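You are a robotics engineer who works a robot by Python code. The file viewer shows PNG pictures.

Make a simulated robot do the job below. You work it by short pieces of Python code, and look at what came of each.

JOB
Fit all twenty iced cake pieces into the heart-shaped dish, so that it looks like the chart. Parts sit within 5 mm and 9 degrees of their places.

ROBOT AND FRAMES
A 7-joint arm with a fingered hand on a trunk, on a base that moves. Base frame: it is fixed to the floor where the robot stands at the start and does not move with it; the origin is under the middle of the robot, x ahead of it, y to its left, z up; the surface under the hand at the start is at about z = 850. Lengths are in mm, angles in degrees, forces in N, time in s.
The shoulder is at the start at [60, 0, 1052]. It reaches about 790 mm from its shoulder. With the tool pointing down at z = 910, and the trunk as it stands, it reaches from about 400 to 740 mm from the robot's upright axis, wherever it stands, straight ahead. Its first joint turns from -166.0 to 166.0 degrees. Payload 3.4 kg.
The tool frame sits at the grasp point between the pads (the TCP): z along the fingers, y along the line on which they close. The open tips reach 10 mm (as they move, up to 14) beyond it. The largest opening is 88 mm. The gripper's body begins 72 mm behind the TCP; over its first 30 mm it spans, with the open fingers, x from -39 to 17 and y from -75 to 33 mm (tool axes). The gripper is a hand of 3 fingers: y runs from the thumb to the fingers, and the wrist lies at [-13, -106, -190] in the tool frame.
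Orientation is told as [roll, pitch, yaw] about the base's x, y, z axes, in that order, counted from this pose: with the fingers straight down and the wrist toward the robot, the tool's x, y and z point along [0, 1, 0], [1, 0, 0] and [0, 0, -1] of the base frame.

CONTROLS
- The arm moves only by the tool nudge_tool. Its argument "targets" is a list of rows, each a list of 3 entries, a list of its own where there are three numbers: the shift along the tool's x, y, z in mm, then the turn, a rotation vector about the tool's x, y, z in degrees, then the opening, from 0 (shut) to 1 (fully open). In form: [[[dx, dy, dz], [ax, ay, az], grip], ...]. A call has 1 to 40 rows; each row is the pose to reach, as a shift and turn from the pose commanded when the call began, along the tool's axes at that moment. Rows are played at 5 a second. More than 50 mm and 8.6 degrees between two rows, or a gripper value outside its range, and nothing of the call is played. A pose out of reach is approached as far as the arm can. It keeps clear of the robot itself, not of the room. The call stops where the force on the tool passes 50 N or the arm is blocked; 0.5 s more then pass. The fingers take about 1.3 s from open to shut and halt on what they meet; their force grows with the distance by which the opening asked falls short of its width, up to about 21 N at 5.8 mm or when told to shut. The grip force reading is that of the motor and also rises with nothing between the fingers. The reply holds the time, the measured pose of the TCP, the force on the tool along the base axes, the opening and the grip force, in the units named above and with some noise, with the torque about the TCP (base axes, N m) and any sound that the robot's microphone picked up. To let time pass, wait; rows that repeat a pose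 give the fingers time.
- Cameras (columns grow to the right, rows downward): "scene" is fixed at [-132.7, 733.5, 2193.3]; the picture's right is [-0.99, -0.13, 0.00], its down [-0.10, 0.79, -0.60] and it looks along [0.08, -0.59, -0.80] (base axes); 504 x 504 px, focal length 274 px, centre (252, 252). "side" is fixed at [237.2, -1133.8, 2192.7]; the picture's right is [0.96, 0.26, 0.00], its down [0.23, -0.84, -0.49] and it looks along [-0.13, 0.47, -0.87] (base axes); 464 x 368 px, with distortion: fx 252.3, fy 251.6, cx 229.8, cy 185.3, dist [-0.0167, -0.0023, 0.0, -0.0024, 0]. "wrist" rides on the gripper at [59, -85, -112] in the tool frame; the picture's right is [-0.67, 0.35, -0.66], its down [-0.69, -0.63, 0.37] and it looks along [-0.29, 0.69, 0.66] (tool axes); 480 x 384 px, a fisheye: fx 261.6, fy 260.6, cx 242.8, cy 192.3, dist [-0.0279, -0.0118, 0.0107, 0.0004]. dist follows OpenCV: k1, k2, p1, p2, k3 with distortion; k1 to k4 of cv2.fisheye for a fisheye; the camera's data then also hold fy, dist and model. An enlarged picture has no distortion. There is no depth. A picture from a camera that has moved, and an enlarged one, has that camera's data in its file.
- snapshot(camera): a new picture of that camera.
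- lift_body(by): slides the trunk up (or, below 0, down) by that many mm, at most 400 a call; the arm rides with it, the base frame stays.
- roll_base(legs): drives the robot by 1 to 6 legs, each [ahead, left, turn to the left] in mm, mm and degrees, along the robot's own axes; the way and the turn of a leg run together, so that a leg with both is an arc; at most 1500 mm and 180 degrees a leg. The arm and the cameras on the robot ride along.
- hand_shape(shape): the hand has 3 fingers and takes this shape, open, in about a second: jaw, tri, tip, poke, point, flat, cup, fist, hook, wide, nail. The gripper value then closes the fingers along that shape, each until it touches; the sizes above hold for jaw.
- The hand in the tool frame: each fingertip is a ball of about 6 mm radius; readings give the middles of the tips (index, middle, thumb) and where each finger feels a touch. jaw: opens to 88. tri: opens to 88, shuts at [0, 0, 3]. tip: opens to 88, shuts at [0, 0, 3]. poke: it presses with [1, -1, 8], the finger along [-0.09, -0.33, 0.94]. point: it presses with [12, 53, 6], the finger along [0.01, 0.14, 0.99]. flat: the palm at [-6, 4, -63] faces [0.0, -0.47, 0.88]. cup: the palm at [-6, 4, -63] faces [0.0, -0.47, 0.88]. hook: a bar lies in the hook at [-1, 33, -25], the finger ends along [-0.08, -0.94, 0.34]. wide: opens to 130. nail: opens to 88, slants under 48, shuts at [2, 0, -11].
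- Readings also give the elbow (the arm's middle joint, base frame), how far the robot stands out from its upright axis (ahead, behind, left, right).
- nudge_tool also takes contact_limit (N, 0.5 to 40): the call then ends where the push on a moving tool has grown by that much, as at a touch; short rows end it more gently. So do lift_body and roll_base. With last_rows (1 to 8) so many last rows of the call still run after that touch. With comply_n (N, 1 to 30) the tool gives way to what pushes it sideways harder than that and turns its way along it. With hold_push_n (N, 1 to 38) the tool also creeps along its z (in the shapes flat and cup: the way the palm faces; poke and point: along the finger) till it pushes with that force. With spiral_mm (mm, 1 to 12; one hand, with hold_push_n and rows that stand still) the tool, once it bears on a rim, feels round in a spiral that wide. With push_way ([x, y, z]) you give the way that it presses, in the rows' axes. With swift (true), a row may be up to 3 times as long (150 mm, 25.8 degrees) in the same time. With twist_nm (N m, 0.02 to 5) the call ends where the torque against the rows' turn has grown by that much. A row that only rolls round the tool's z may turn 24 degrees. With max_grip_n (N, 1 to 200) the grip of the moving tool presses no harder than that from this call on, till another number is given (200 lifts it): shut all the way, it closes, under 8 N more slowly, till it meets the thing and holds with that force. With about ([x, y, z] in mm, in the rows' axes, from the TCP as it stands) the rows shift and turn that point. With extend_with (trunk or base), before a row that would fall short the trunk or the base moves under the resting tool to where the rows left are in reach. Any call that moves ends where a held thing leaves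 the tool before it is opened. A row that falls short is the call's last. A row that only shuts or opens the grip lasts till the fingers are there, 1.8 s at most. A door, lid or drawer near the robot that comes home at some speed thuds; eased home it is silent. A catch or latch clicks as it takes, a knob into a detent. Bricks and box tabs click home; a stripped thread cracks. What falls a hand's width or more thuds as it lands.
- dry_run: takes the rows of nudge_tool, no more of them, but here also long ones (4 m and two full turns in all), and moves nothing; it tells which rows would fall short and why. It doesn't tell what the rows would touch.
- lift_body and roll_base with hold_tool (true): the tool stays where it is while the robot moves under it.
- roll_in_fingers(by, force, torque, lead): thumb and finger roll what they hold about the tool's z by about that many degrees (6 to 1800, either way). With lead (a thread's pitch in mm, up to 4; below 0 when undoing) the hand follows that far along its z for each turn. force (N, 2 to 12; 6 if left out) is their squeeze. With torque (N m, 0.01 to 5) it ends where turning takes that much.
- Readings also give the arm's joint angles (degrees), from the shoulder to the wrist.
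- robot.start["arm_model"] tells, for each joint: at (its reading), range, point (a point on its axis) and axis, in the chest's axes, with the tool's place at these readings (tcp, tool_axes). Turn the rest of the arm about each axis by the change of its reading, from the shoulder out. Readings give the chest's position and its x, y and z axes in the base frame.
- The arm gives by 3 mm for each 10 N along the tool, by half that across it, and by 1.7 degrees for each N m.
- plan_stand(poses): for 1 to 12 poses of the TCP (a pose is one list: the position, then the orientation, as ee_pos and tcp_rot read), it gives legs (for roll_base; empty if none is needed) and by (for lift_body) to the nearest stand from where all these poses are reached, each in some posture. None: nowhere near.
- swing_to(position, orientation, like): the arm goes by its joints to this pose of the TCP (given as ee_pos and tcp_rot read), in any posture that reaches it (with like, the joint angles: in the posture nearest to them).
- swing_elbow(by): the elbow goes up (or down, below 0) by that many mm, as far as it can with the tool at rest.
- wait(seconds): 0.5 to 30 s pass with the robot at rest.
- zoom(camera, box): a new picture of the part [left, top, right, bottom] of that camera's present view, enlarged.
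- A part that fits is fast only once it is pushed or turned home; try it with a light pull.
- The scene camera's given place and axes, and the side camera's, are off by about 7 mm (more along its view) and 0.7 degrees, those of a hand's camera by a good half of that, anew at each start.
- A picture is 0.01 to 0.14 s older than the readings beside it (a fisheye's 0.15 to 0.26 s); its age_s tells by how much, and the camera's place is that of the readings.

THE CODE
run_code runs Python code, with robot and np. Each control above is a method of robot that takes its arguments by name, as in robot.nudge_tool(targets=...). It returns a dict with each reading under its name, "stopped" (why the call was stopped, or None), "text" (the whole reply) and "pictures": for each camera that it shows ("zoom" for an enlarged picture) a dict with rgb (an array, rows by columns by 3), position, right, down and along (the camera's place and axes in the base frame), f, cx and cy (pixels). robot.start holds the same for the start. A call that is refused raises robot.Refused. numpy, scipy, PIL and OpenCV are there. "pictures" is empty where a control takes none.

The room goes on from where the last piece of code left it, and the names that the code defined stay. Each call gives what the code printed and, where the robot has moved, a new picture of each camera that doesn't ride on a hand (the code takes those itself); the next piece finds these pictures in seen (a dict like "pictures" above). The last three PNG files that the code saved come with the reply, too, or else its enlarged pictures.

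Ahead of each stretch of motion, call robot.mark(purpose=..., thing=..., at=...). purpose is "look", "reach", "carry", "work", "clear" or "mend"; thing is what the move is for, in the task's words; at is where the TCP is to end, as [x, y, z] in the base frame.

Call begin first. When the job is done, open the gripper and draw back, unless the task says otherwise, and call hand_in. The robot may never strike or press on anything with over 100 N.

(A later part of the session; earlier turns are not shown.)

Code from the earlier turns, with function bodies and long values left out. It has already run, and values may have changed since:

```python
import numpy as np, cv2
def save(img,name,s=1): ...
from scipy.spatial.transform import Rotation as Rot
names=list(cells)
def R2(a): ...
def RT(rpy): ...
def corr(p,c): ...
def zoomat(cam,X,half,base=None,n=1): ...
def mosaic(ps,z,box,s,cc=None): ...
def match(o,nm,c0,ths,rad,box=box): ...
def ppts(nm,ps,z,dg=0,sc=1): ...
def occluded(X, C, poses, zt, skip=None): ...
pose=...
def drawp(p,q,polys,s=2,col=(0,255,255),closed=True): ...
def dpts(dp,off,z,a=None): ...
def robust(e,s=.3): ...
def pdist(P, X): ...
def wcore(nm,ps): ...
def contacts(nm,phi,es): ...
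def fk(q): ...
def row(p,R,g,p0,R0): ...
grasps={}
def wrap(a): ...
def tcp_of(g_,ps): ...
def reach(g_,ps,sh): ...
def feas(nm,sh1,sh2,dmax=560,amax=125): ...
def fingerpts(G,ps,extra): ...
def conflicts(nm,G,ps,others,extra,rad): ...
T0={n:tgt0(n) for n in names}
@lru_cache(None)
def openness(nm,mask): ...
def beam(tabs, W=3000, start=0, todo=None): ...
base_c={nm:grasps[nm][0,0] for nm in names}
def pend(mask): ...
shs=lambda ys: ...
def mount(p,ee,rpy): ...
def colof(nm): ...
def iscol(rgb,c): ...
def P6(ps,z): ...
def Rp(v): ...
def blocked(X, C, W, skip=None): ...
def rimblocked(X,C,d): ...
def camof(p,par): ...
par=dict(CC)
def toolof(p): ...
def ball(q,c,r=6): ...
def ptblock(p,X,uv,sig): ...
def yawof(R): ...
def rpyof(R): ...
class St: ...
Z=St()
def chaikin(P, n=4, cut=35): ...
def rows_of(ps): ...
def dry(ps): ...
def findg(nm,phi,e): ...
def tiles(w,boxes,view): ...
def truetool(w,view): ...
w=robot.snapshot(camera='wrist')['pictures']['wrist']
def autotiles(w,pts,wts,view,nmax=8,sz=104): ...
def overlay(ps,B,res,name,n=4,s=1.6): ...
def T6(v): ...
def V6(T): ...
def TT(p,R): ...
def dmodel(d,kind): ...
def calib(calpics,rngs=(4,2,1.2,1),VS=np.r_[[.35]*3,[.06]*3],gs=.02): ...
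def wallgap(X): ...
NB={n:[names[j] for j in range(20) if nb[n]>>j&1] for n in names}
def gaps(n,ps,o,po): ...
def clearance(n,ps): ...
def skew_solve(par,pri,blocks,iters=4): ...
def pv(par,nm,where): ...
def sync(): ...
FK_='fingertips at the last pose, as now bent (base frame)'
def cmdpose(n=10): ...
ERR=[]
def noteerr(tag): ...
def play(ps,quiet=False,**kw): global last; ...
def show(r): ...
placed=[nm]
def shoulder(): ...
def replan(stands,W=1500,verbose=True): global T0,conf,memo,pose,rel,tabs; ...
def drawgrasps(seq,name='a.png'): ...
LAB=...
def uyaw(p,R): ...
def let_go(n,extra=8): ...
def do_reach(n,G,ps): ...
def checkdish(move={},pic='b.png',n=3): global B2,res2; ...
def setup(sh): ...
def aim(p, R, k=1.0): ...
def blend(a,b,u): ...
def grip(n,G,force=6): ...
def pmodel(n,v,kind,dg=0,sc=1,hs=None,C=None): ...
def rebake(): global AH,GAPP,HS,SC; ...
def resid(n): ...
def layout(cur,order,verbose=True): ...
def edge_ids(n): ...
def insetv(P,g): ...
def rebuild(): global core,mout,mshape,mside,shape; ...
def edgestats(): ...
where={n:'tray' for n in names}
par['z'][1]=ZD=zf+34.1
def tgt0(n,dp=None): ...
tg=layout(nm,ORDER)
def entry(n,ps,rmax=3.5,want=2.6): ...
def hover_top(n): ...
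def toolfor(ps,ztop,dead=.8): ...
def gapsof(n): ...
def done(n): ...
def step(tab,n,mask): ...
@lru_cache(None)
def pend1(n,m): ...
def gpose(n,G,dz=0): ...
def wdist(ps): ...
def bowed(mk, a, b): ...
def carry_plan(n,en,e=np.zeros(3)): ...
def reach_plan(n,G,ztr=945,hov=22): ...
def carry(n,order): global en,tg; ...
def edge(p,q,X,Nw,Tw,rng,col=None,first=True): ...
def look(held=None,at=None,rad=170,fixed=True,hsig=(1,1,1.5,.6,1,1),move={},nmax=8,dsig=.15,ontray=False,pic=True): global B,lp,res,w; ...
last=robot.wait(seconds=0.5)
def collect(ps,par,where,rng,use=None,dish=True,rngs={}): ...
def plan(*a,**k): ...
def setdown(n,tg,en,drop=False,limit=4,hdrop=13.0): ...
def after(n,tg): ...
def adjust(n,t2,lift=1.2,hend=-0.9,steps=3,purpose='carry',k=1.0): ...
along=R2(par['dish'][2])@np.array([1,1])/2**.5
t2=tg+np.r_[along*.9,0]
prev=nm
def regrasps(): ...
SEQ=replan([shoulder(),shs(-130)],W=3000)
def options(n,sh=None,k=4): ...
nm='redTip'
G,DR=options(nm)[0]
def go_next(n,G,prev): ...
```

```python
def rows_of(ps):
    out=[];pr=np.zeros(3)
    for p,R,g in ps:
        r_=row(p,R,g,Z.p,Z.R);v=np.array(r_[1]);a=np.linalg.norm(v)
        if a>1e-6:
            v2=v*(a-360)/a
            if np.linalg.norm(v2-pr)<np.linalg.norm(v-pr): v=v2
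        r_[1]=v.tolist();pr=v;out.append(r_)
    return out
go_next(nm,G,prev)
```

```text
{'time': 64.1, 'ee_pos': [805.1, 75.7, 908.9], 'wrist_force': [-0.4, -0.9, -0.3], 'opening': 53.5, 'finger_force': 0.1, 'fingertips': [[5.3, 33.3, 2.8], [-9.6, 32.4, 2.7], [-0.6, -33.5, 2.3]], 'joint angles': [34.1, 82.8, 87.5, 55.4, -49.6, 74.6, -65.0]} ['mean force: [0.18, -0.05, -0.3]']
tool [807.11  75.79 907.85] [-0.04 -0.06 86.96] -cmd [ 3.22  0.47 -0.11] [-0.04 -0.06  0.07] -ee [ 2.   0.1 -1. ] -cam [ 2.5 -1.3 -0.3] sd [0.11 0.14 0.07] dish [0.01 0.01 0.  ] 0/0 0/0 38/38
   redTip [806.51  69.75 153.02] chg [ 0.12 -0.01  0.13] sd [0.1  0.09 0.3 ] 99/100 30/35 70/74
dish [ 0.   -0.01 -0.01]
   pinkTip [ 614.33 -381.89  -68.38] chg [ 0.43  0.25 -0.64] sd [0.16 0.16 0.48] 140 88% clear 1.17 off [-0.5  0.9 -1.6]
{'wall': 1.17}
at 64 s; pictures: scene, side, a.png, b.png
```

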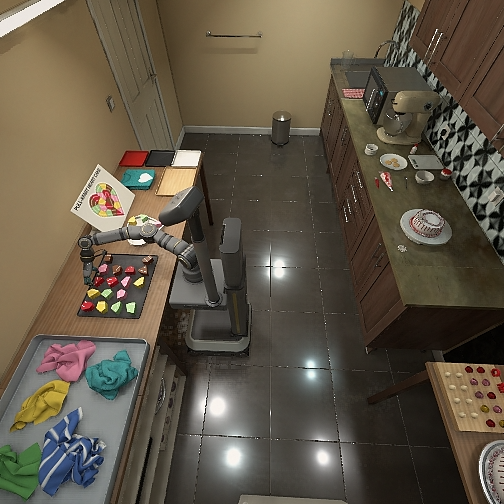

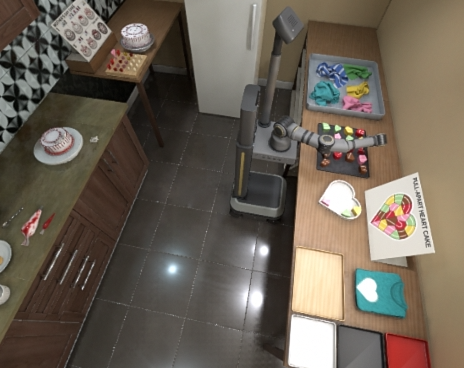

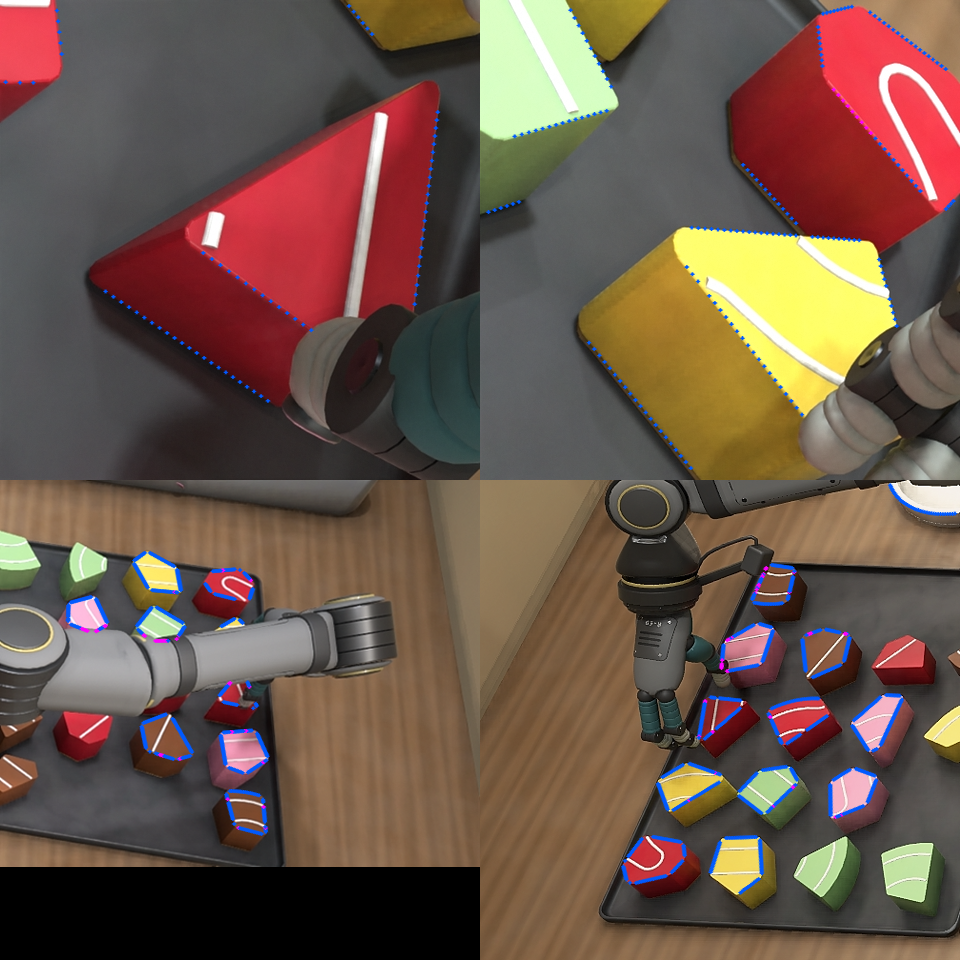

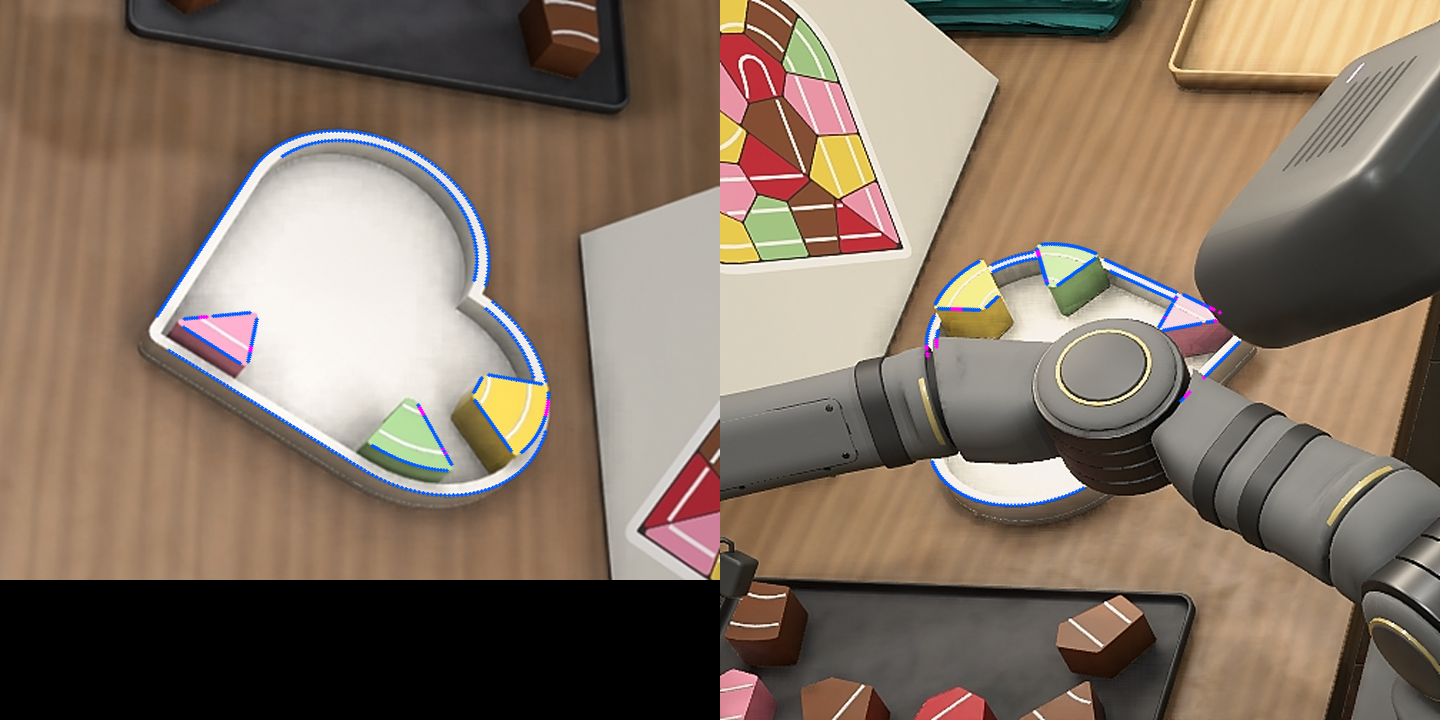

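```python
def show(r):
    print({k:r.get(k) for k in ('time','ee_pos','wrist_force','opening','finger_force','fingertips','joint angles','elbow')},[l for l in r['text'].split('\n') if l.split(':')[0] not in ('time','ee_pos','tcp_rot','wrist_force','torque','opening','finger_force','shape','fingertips','joint angles','elbow','robot x, y, heading','stands out','chest position','chest axes',"joints allow a turn about the tool's z of") and '[-525.0, 65.0]' not in l])
def aim(p,R,k=1.0):
    # commanded pose that should bring the tool to p, R; part of the last error is lag that goes away
    e,er=ERR[-1][3],ERR[-1][4];e0=np.array([1.7,0,.4]);e=e0+(e-e0)*(.6 if ERR[-1][0] in ('hover','pickhover') else 1)
    return p-k*e,Rot.from_rotvec(-np.radians(er)*k*.6).as_matrix()@R
grip(nm,G)
```

```text
{'time': 67.6, 'ee_pos': [803.6, 74.5, 887.1], 'wrist_force': [0.4, 0.5, 2.4], 'opening': 29.1, 'finger_force': 0.1, 'fingertips': [[5.8, 11.0, 4.2], [-10.1, 11.5, 5.1], [-0.7, -37.9, 1.8]], 'joint angles': [34.9, 84.6, 86.0, 57.0, -49.9, 72.2, -65.9], 'elbow': [517.8, -139.6, 1074.4]} ['mean force: [0.15, 0.33, 0.53]', 'touch: [[1.2, 9.5, 4.1], [-5.7, 9.1, 4.5], [0.2, -32.9, 1.5]]']
tool [804.87  75.32 885.72] [-0.08 -0.1  86.96] -cmd [ 1.69  0.3  -0.14] [-0.11 -0.13 -0.01] -ee [ 1.3  0.8 -1.4] -cam [ 0.3 -0.3  0.6] sd [0.11 0.13 0.11] dish [0.   0.01 0.  ] 0/0 0/0 33/33
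   redTip [805.4   61.75 153.93 888.97   0.37   0.27] chg [-1.11 -8.    0.91  0.11  0.37  0.27] sd [0.16 0.17 0.39 0.18 0.34 0.41] 82/84 6/22 44/66
  err [ 1.69  0.3  -0.14] in hand [ -1.3 -13.5  -3.3] planned [-1.  -4.6 -2.5] turn -1.0
at 68 s; pictures: scene, side, a.png
```

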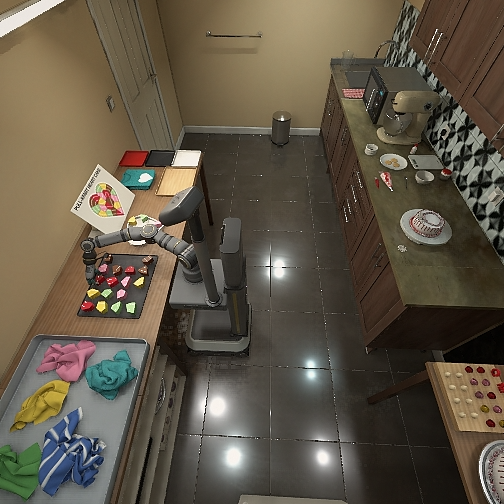

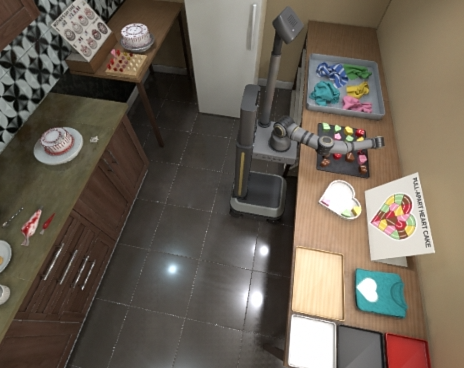

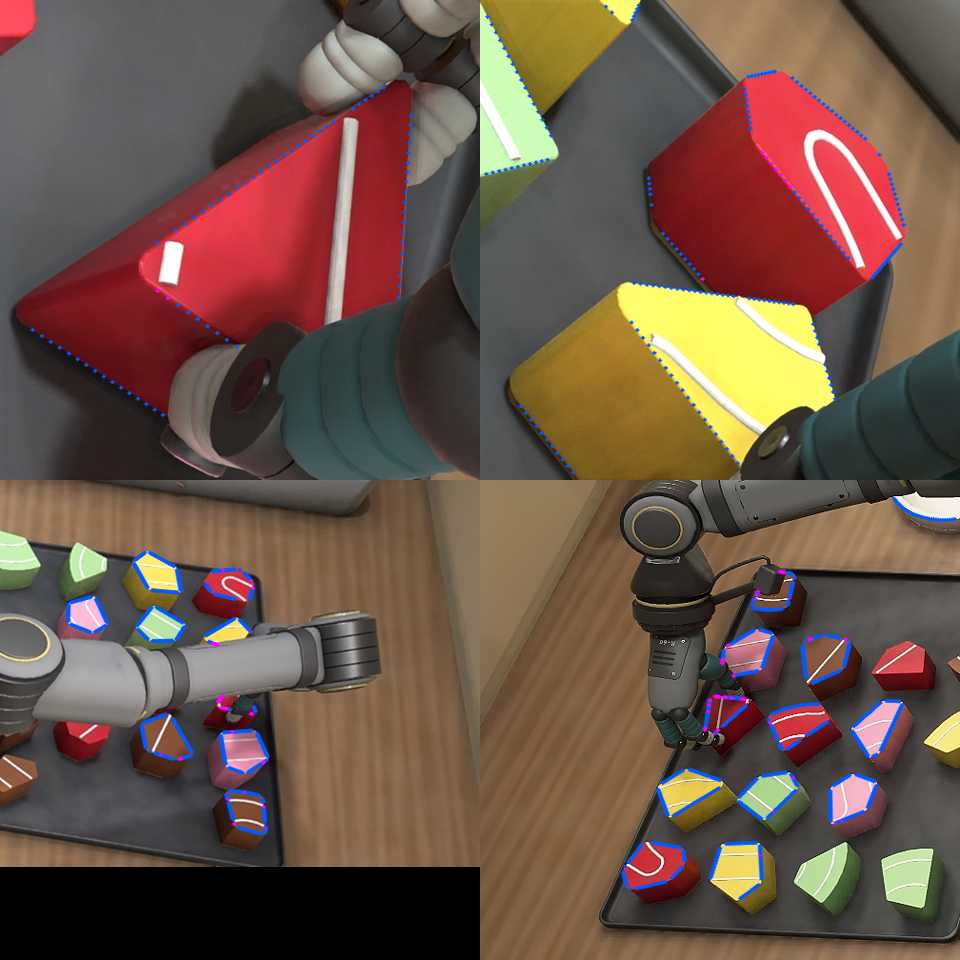

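```python
v0_=par[nm].copy();look(nm,ontray=True,move={'pinkR':(1,1,2)});print((par[nm]-v0_).round(2))
d=robot.dry_run(targets=[[[0,0,0],[0,0,0],0]]);print(d['text']);print((np.array(d[FK_])-Z.p)@Z.R)
save(w['rgb'][130:340,130:340],'b.png',4)
```

```text
tool [804.89  75.37 885.69] [-0.07 -0.1  86.98] -cmd [ 1.71  0.34 -0.18] [-0.1  -0.14  0.  ] -ee [ 1.3  0.9 -1.4] -cam [ 0.3 -0.3  0.6] sd [0.12 0.13 0.1 ] dish [-0.  0.  0.] 0/0 0/0 33/33
   redTip [805.35  61.59 153.97 889.05   0.73   0.39] chg [-0.05 -0.17  0.04  0.08  0.36  0.12] sd [0.16 0.17 0.39 0.18 0.35 0.41] 85/91 6/22 47/67
   pinkR [811.95  -6.24 155.67] chg [0.02 0.   0.  ] sd [0.1  0.14 0.32] 95/95 90/95 73/81
[-0.05 -0.17  0.04  0.08  0.36  0.12]
every row is in reach
fingertips at the last pose, as now bent (base frame): [[798.0, 86.0, 882.0], [814.0, 86.0, 881.0], [801.0, 38.0, 884.0]]
[[  5.75133146  10.68683269   3.86023068]
 [-10.22678296  11.53212716   4.85287194]
 [  0.22242915 -37.08916328   1.88907671]]
at 68 s; pictures: scene, side, a.png, b.png
```

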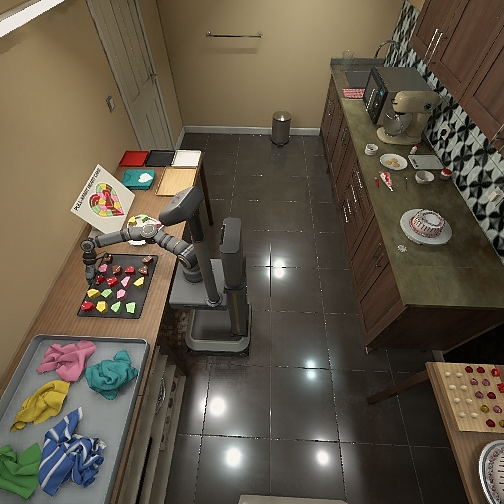

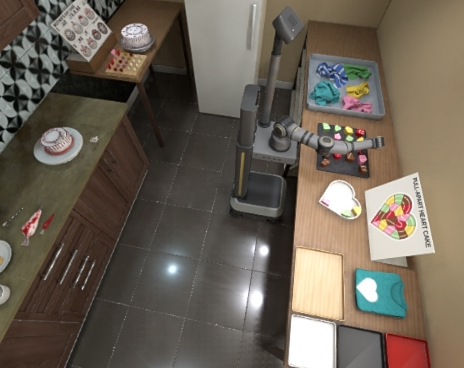

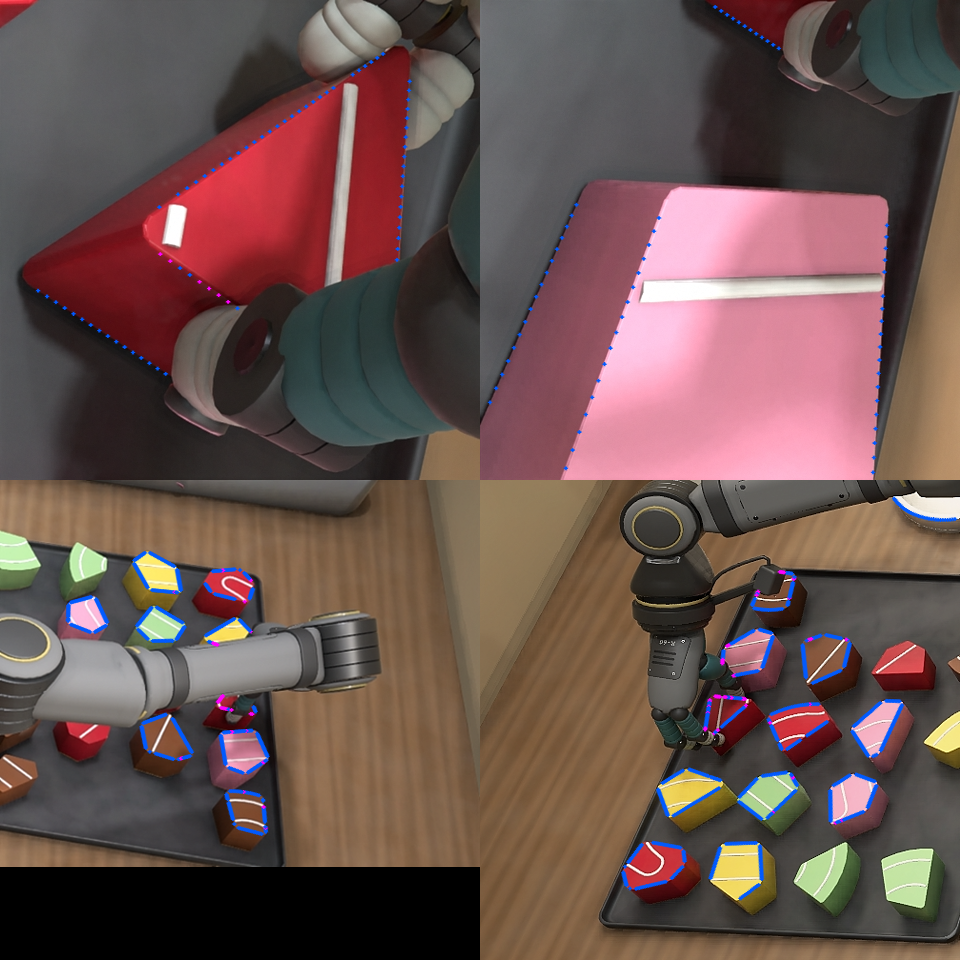

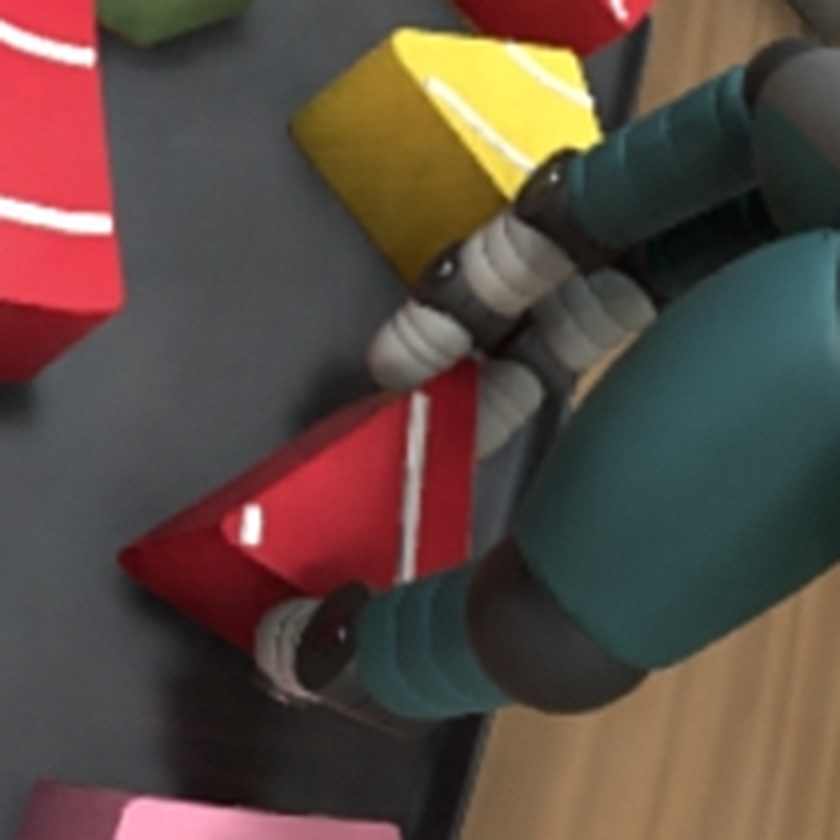

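```python
robot.mark(purpose='mend',thing=LAB[nm],at=Z.p.round().tolist())
r=play([(Z.p,Z.R,48/88)]*3)
v0_=par[nm].copy()
best=None
o=mosaic([dict(zoomat('scene',np.r_[par[nm][:2],888],25,n=2))],par['z'][0],(740,870,10,140),2,{'scene':par['scene']})
m=match(o,nm,par[nm][:2]+[0,10],par[nm][2]+np.arange(-12,13,3),14,box=(740,870,10,140));print(m)
par[nm]=np.r_[m[1],m[2]];where[nm]='tray'
look(nm,ontray=True,move={'yellowC':(1,1,2)});print((par[nm]-v0_).round(2),Z.inhand[:3,3])
save(w['rgb'][130:340,130:340],'b.png',4)
```

```text
{'time': 69.3, 'ee_pos': [804.5, 74.0, 884.7], 'wrist_force': [0.4, 1.4, -0.6], 'opening': 46.7, 'finger_force': 0.1, 'fingertips': [[4.9, 28.6, 3.7], [-8.6, 27.7, 2.8], [-0.3, -29.9, 2.3]], 'joint angles': [34.9, 84.7, 85.9, 57.0, -50.0, 72.2, -65.9], 'elbow': [517.8, -139.6, 1074.4]} ['mean force: [0.0, 0.31, 0.53]', 'touch: [[1.1, 27.4, 2.9], [-5.2, 27.9, 2.7], -]']
(np.float64(1.6942875032294125), array([805.34815323,  74.58580902]), np.float64(153.97156577162687))
tool [805.04  75.07 884.71] [-0.05 -0.12 86.95] -cmd [ 1.86  0.04 -1.15] [-0.07 -0.15 -0.02] -ee [0.5 1.1 0. ] -cam [ 0.3 -2.2 -0.2] sd [0.11 0.13 0.1 ] dish [-0.  0.  0.] 0/0 0/0 33/33
   yellowC [800.47 145.3   41.55] chg [0.01 0.01 0.02] sd [0.11 0.1  0.28] 69/69 45/51 90/92
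   redTip [806.33  77.04 152.43 889.05  -0.08   0.2 ] chg [ 0.99  2.46 -1.54  0.19 -0.08  0.2 ] sd [0.28 0.21 0.65 0.24 0.35 0.42] 52/57 0/0 22/66
[ 0.99 15.46 -1.54  0.01 -0.81 -0.19] [-1.18902357  2.05319631 -4.33595647]
at 69 s; pictures: scene, side, a.png, b.png
```

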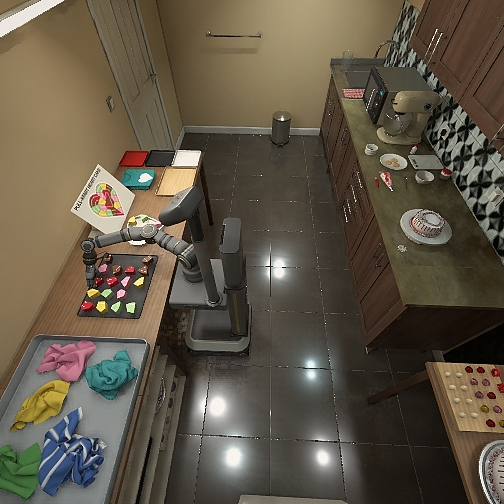

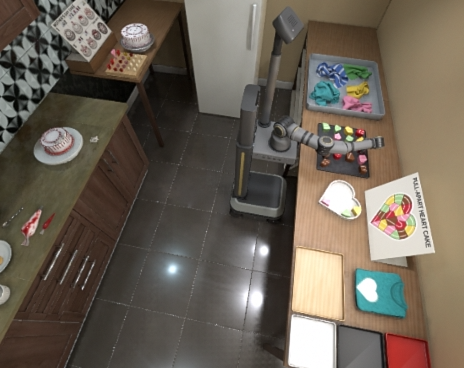

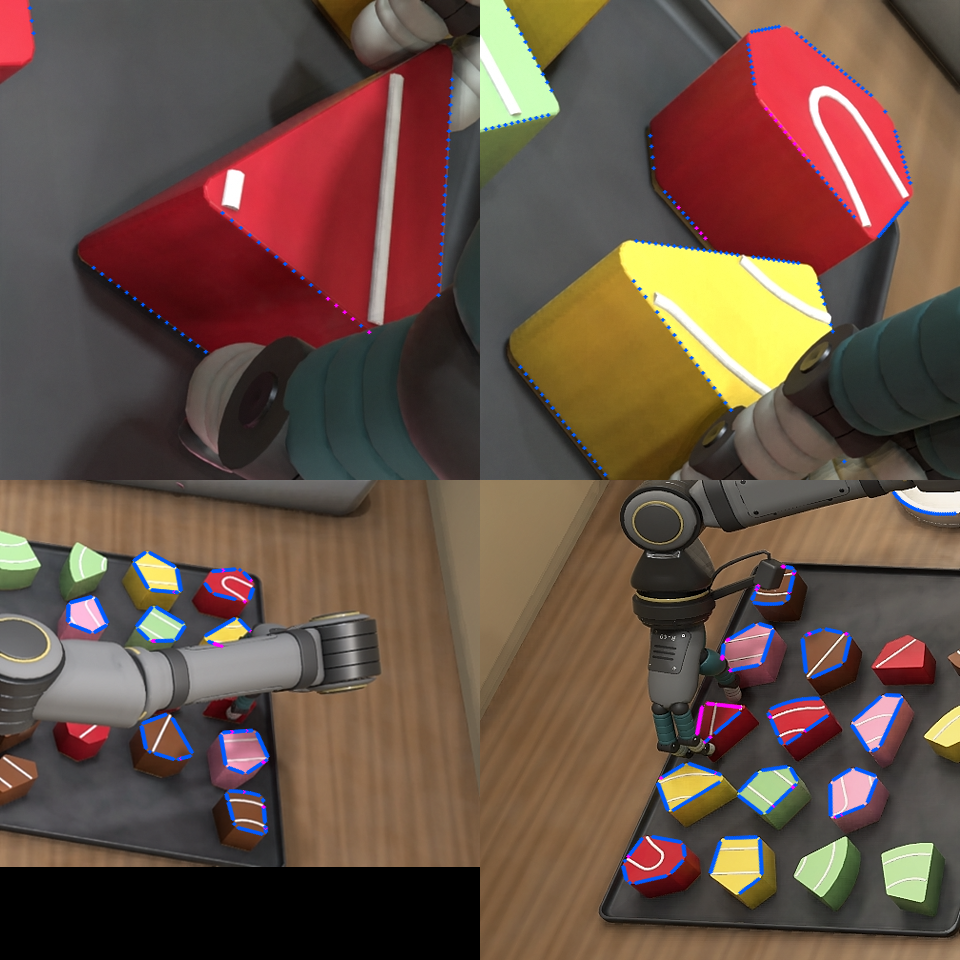

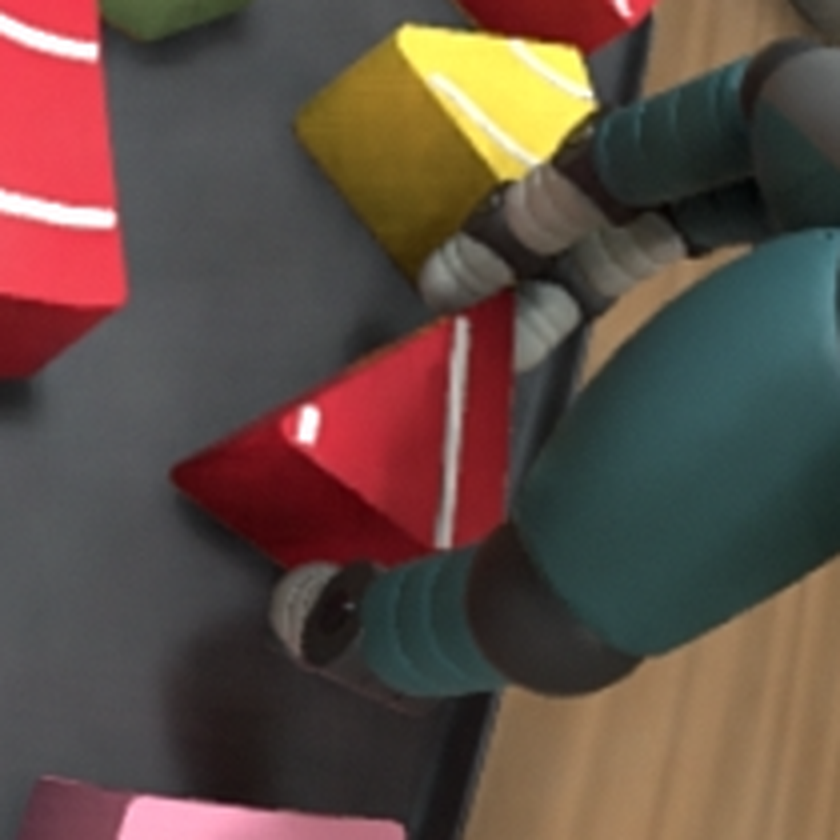

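```python
r=play([(Z.p,Z.R,35/88)]*3,max_grip_n=6)
par[nm][1]-=4;look(nm,ontray=True);noteerr('grasp');print(Z.inhand[:3,3])
t0_=tgt0(nm);bis=R2(par['dish'][2])@np.array([np.cos(np.radians(112.5)),np.sin(np.radians(112.5))]);lat=np.array([-bis[1],bis[0]])
for D,l in ((40,0),(44,0),(44,2),(48,0),(48,2),(52,2)):
    t=t0_+np.r_[bis*D+lat*l,0];p_,R_=toolfor(t,ZD)
    F=np.array([[p_[:2]+(R_@[x_,y_,0])[:2] for x_ in (5.2,-9)] for y_ in (29,34.5,39.5)])
    print(D,l,'pinkTip',(pdist(wcore('pinkTip',par['pinkTip']),F.reshape(-1,2))-2).reshape(3,2).min(1).round(1),'wall',wallgap(F[0]).min().round(1),wallgap(F[1]).min().round(1),'piece',round(clearance(nm,t),1))
```

```text
{'time': 70.8, 'ee_pos': [804.4, 74.0, 884.8], 'wrist_force': [0.4, -0.6, 0.3], 'opening': 35.5, 'finger_force': 3.2, 'fingertips': [[5.7, 23.2, 2.1], [-10.2, 22.4, 3.3], [0.2, -26.3, 2.8]], 'joint angles': [34.9, 84.7, 85.9, 57.0, -50.0, 72.2, -65.9], 'elbow': [517.8, -139.6, 1074.4]} ['mean force: [-0.04, 0.06, 0.14]', 'touch: [[2.7, 20.8, 2.3], [-6.7, 21.8, 3.1], [-0.5, -21.2, 2.9]]']
tool [805.03  75.06 884.6 ] [-0.06 -0.12 86.97] -cmd [ 1.84  0.03 -1.27] [-0.08 -0.16 -0.01] -ee [ 0.6  1.1 -0.2] -cam [ 0.4 -2.2 -0.4] sd [0.11 0.14 0.1 ] dish [-0. -0.  0.] 0/0 0/0 33/33
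   redTip [804.8   72.16 150.25 888.99  -0.2    0.13] chg [-1.54 -0.89 -2.18 -0.06 -0.12 -0.08] sd [0.2  0.14 0.47 0.18 0.33 0.41] 48/48 5/5 61/67
[ 0.07113757 -2.90096541 -4.3971467 ]
40 0 pinkTip [9.8 7.2 4.8] wall 11.2 9.5 piece 15.7
44 0 pinkTip [11.4  8.8  6.5] wall 12.8 11.0 piece 17.3
44 2 pinkTip [13.2 10.6  8.3] wall 10.9 9.2 piece 16.0
48 0 pinkTip [13.1 10.4  8.1] wall 14.3 12.6 piece 18.9
48 2 pinkTip [14.9 12.3  9.9] wall 12.4 10.7 piece 17.6
52 2 pinkTip [16.5 13.9 11.5] wall 14.0 12.3 piece 19.1
at 71 s; pictures: scene, side, a.png
```

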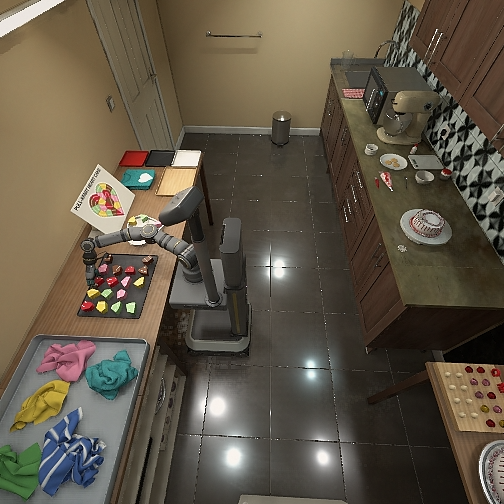

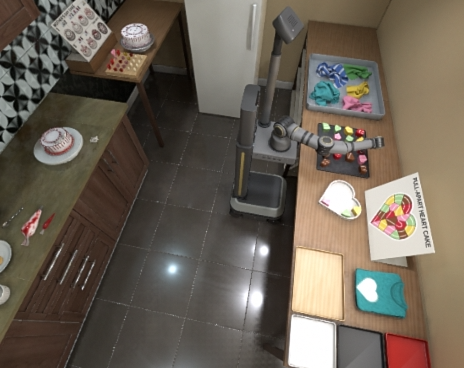

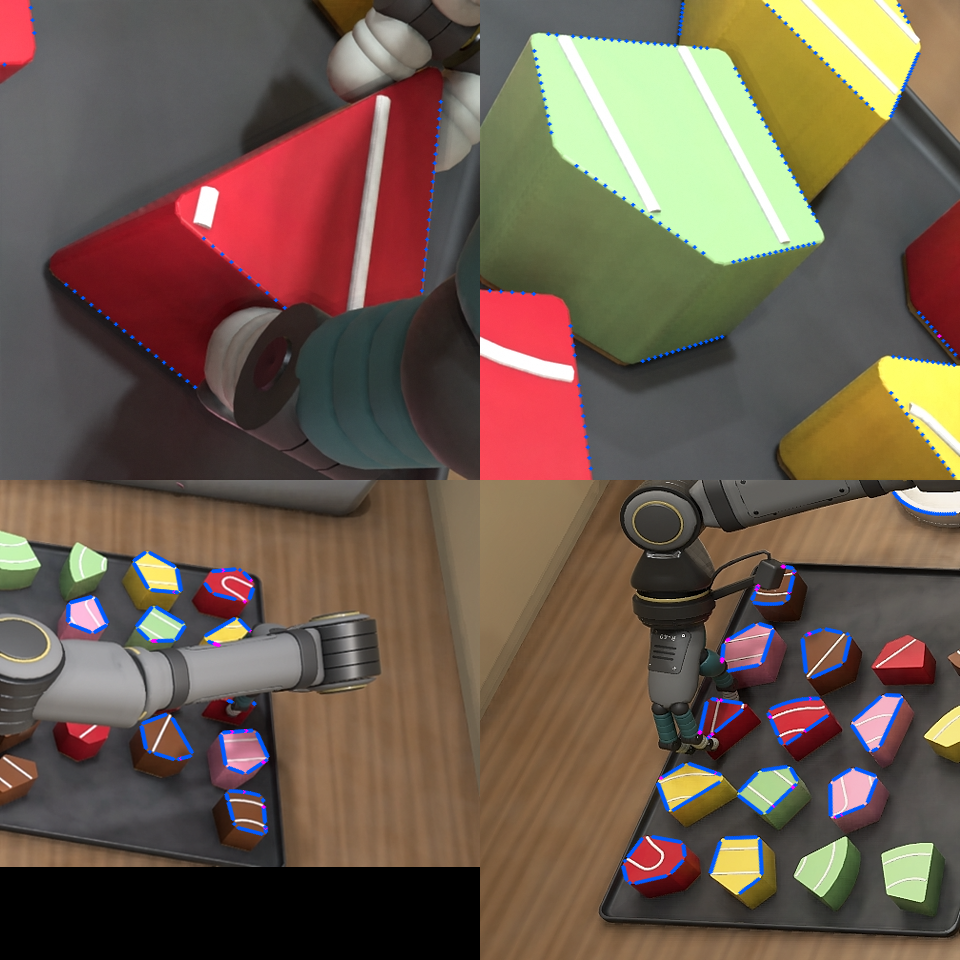

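```python
t=t0_+np.r_[bis*46+lat*3,0];hp,hR=toolfor(t,ZD+0.8);hR=RT([0,0,yawof(hR)]);hp=hp-[1.7,-.5,.5]
a,b=np.r_[Z.p[:2],Z.p[2]+62],np.r_[hp[:2],Z.p[2]+66]
ps=bowed(lambda m:plan([a]+m+[b,hp],hR,Z.g,dyaw=uyaw(hp,hR)-uyaw(Z.p,Z.R),turn=(42,42),v0=8,v1=3,acc=10),a,b)
d=dry(ps);print(len(ps),d,wdist(ps).min(),wdist(ps).max())
if 'every' in d and len(ps)<=40:
    robot.mark(purpose='carry',thing=LAB[nm],at=hp.round().tolist())
    r=play(ps);look(nm,hsig=(2,2,3,1.5,2,2));noteerr('down');print(par[nm][:3]-t,par[nm][3]-ZD)
```

```text
34 every row is in reach 352.7481357868922 536.9285426634485
{'time': 73.0, 'ee_pos': [765.3, -13.4, 948.6], 'wrist_force': [0.2, -0.5, -0.1], 'opening': 34.0, 'finger_force': 0.0, 'fingertips': [[5.5, 22.9, 2.7], [-8.9, 23.1, 3.8], [-0.5, -24.2, 3.3]], 'joint angles': [66.2, 66.1, 86.0, 94.5, -53.7, 49.3, -21.3], 'elbow': [419.7, -232.3, 1155.2]} ['trunk travel left (down, up): [-524.0, 66.0]', 'stopped in row 9: the held thing left the tool; the commanded pose is now the measured one']
tool [762.77 -14.39 950.37] [ 0.02  0.04 47.26] -cmd [-2.61 -1.31  1.23] [ 0.11 -0.12  0.07] -ee [-2.5 -1.   1.8] -cam [-2.3 -0.9  1.7] sd [0.34 0.32 0.28] dish [0.03 0.03 0.01] 0/0 119/119 138/139
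  held redTip [761.08 -16.11 110.76 955.03  -0.31   0.42] slip [ 0.33  0.36  0.21  0.26 -0.16  0.03] sd [1.76 1.7  2.92 1.3  1.94 2.  ] 0/0 2/5 0/0
[124.96727465 306.62206191 177.55833895] 64.1598343522644
at 73 s; pictures: scene, side, a.png
```

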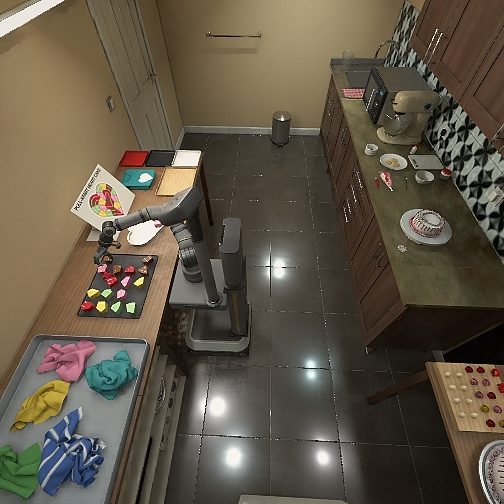

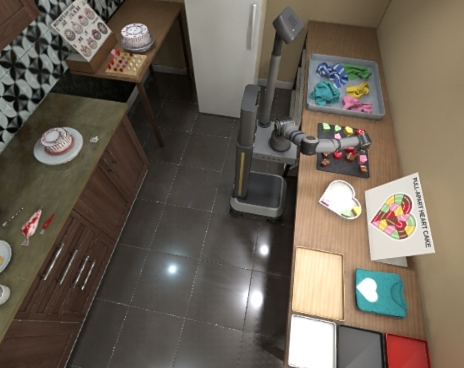

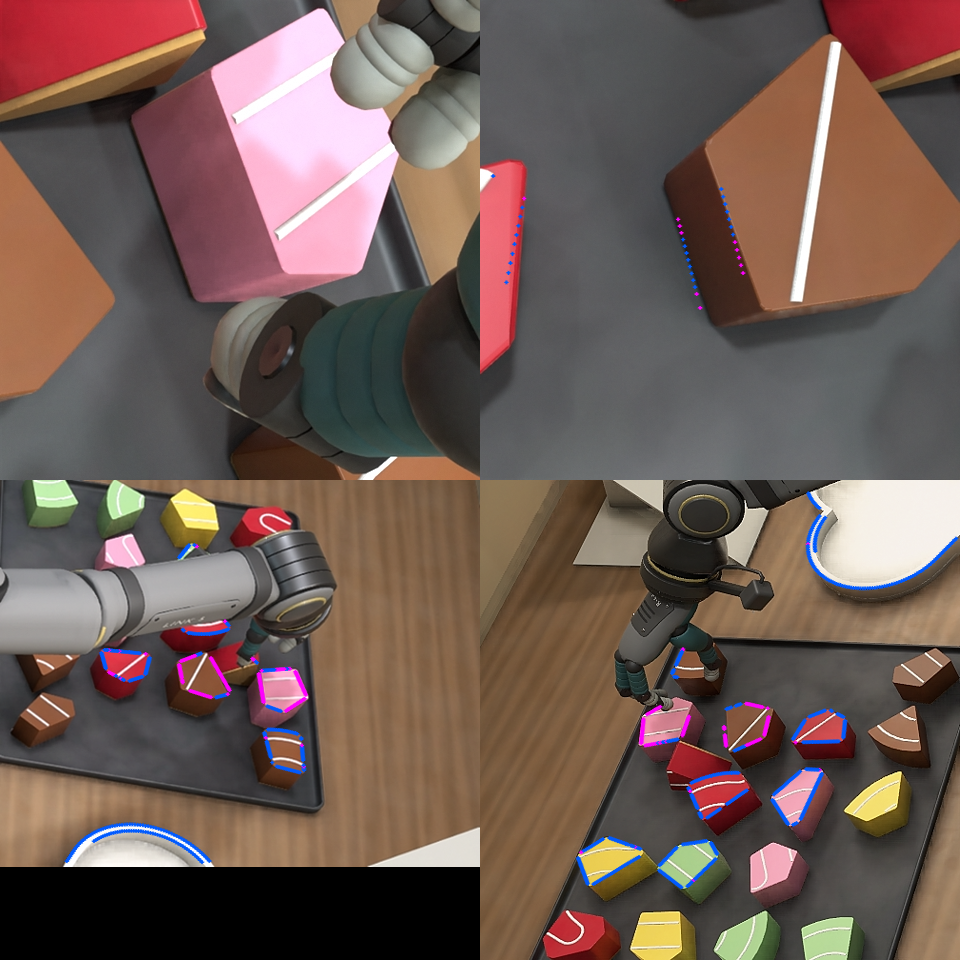

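```python
last=robot.wait(seconds=0.5)
w=robot.snapshot(camera='wrist')['pictures']['wrist'];save(w['rgb'],'a.png',2)
c=[780,25,870];za=zoomat('scene',c,22,n=3);zb=zoomat('side',c,22,n=3)
save(np.hstack([cv2.resize(za['rgb'],(800,800),interpolation=cv2.INTER_CUBIC),cv2.resize(zb['rgb'],(992,800),interpolation=cv2.INTER_CUBIC)]),'b.png')
zw=zoomat('wrist',c,62,corr(w,par['wrist']));save(zw['rgb'],'c.png',2)
```

```text
at 74 s; pictures: scene, side, a.png, b.png, c.png
```

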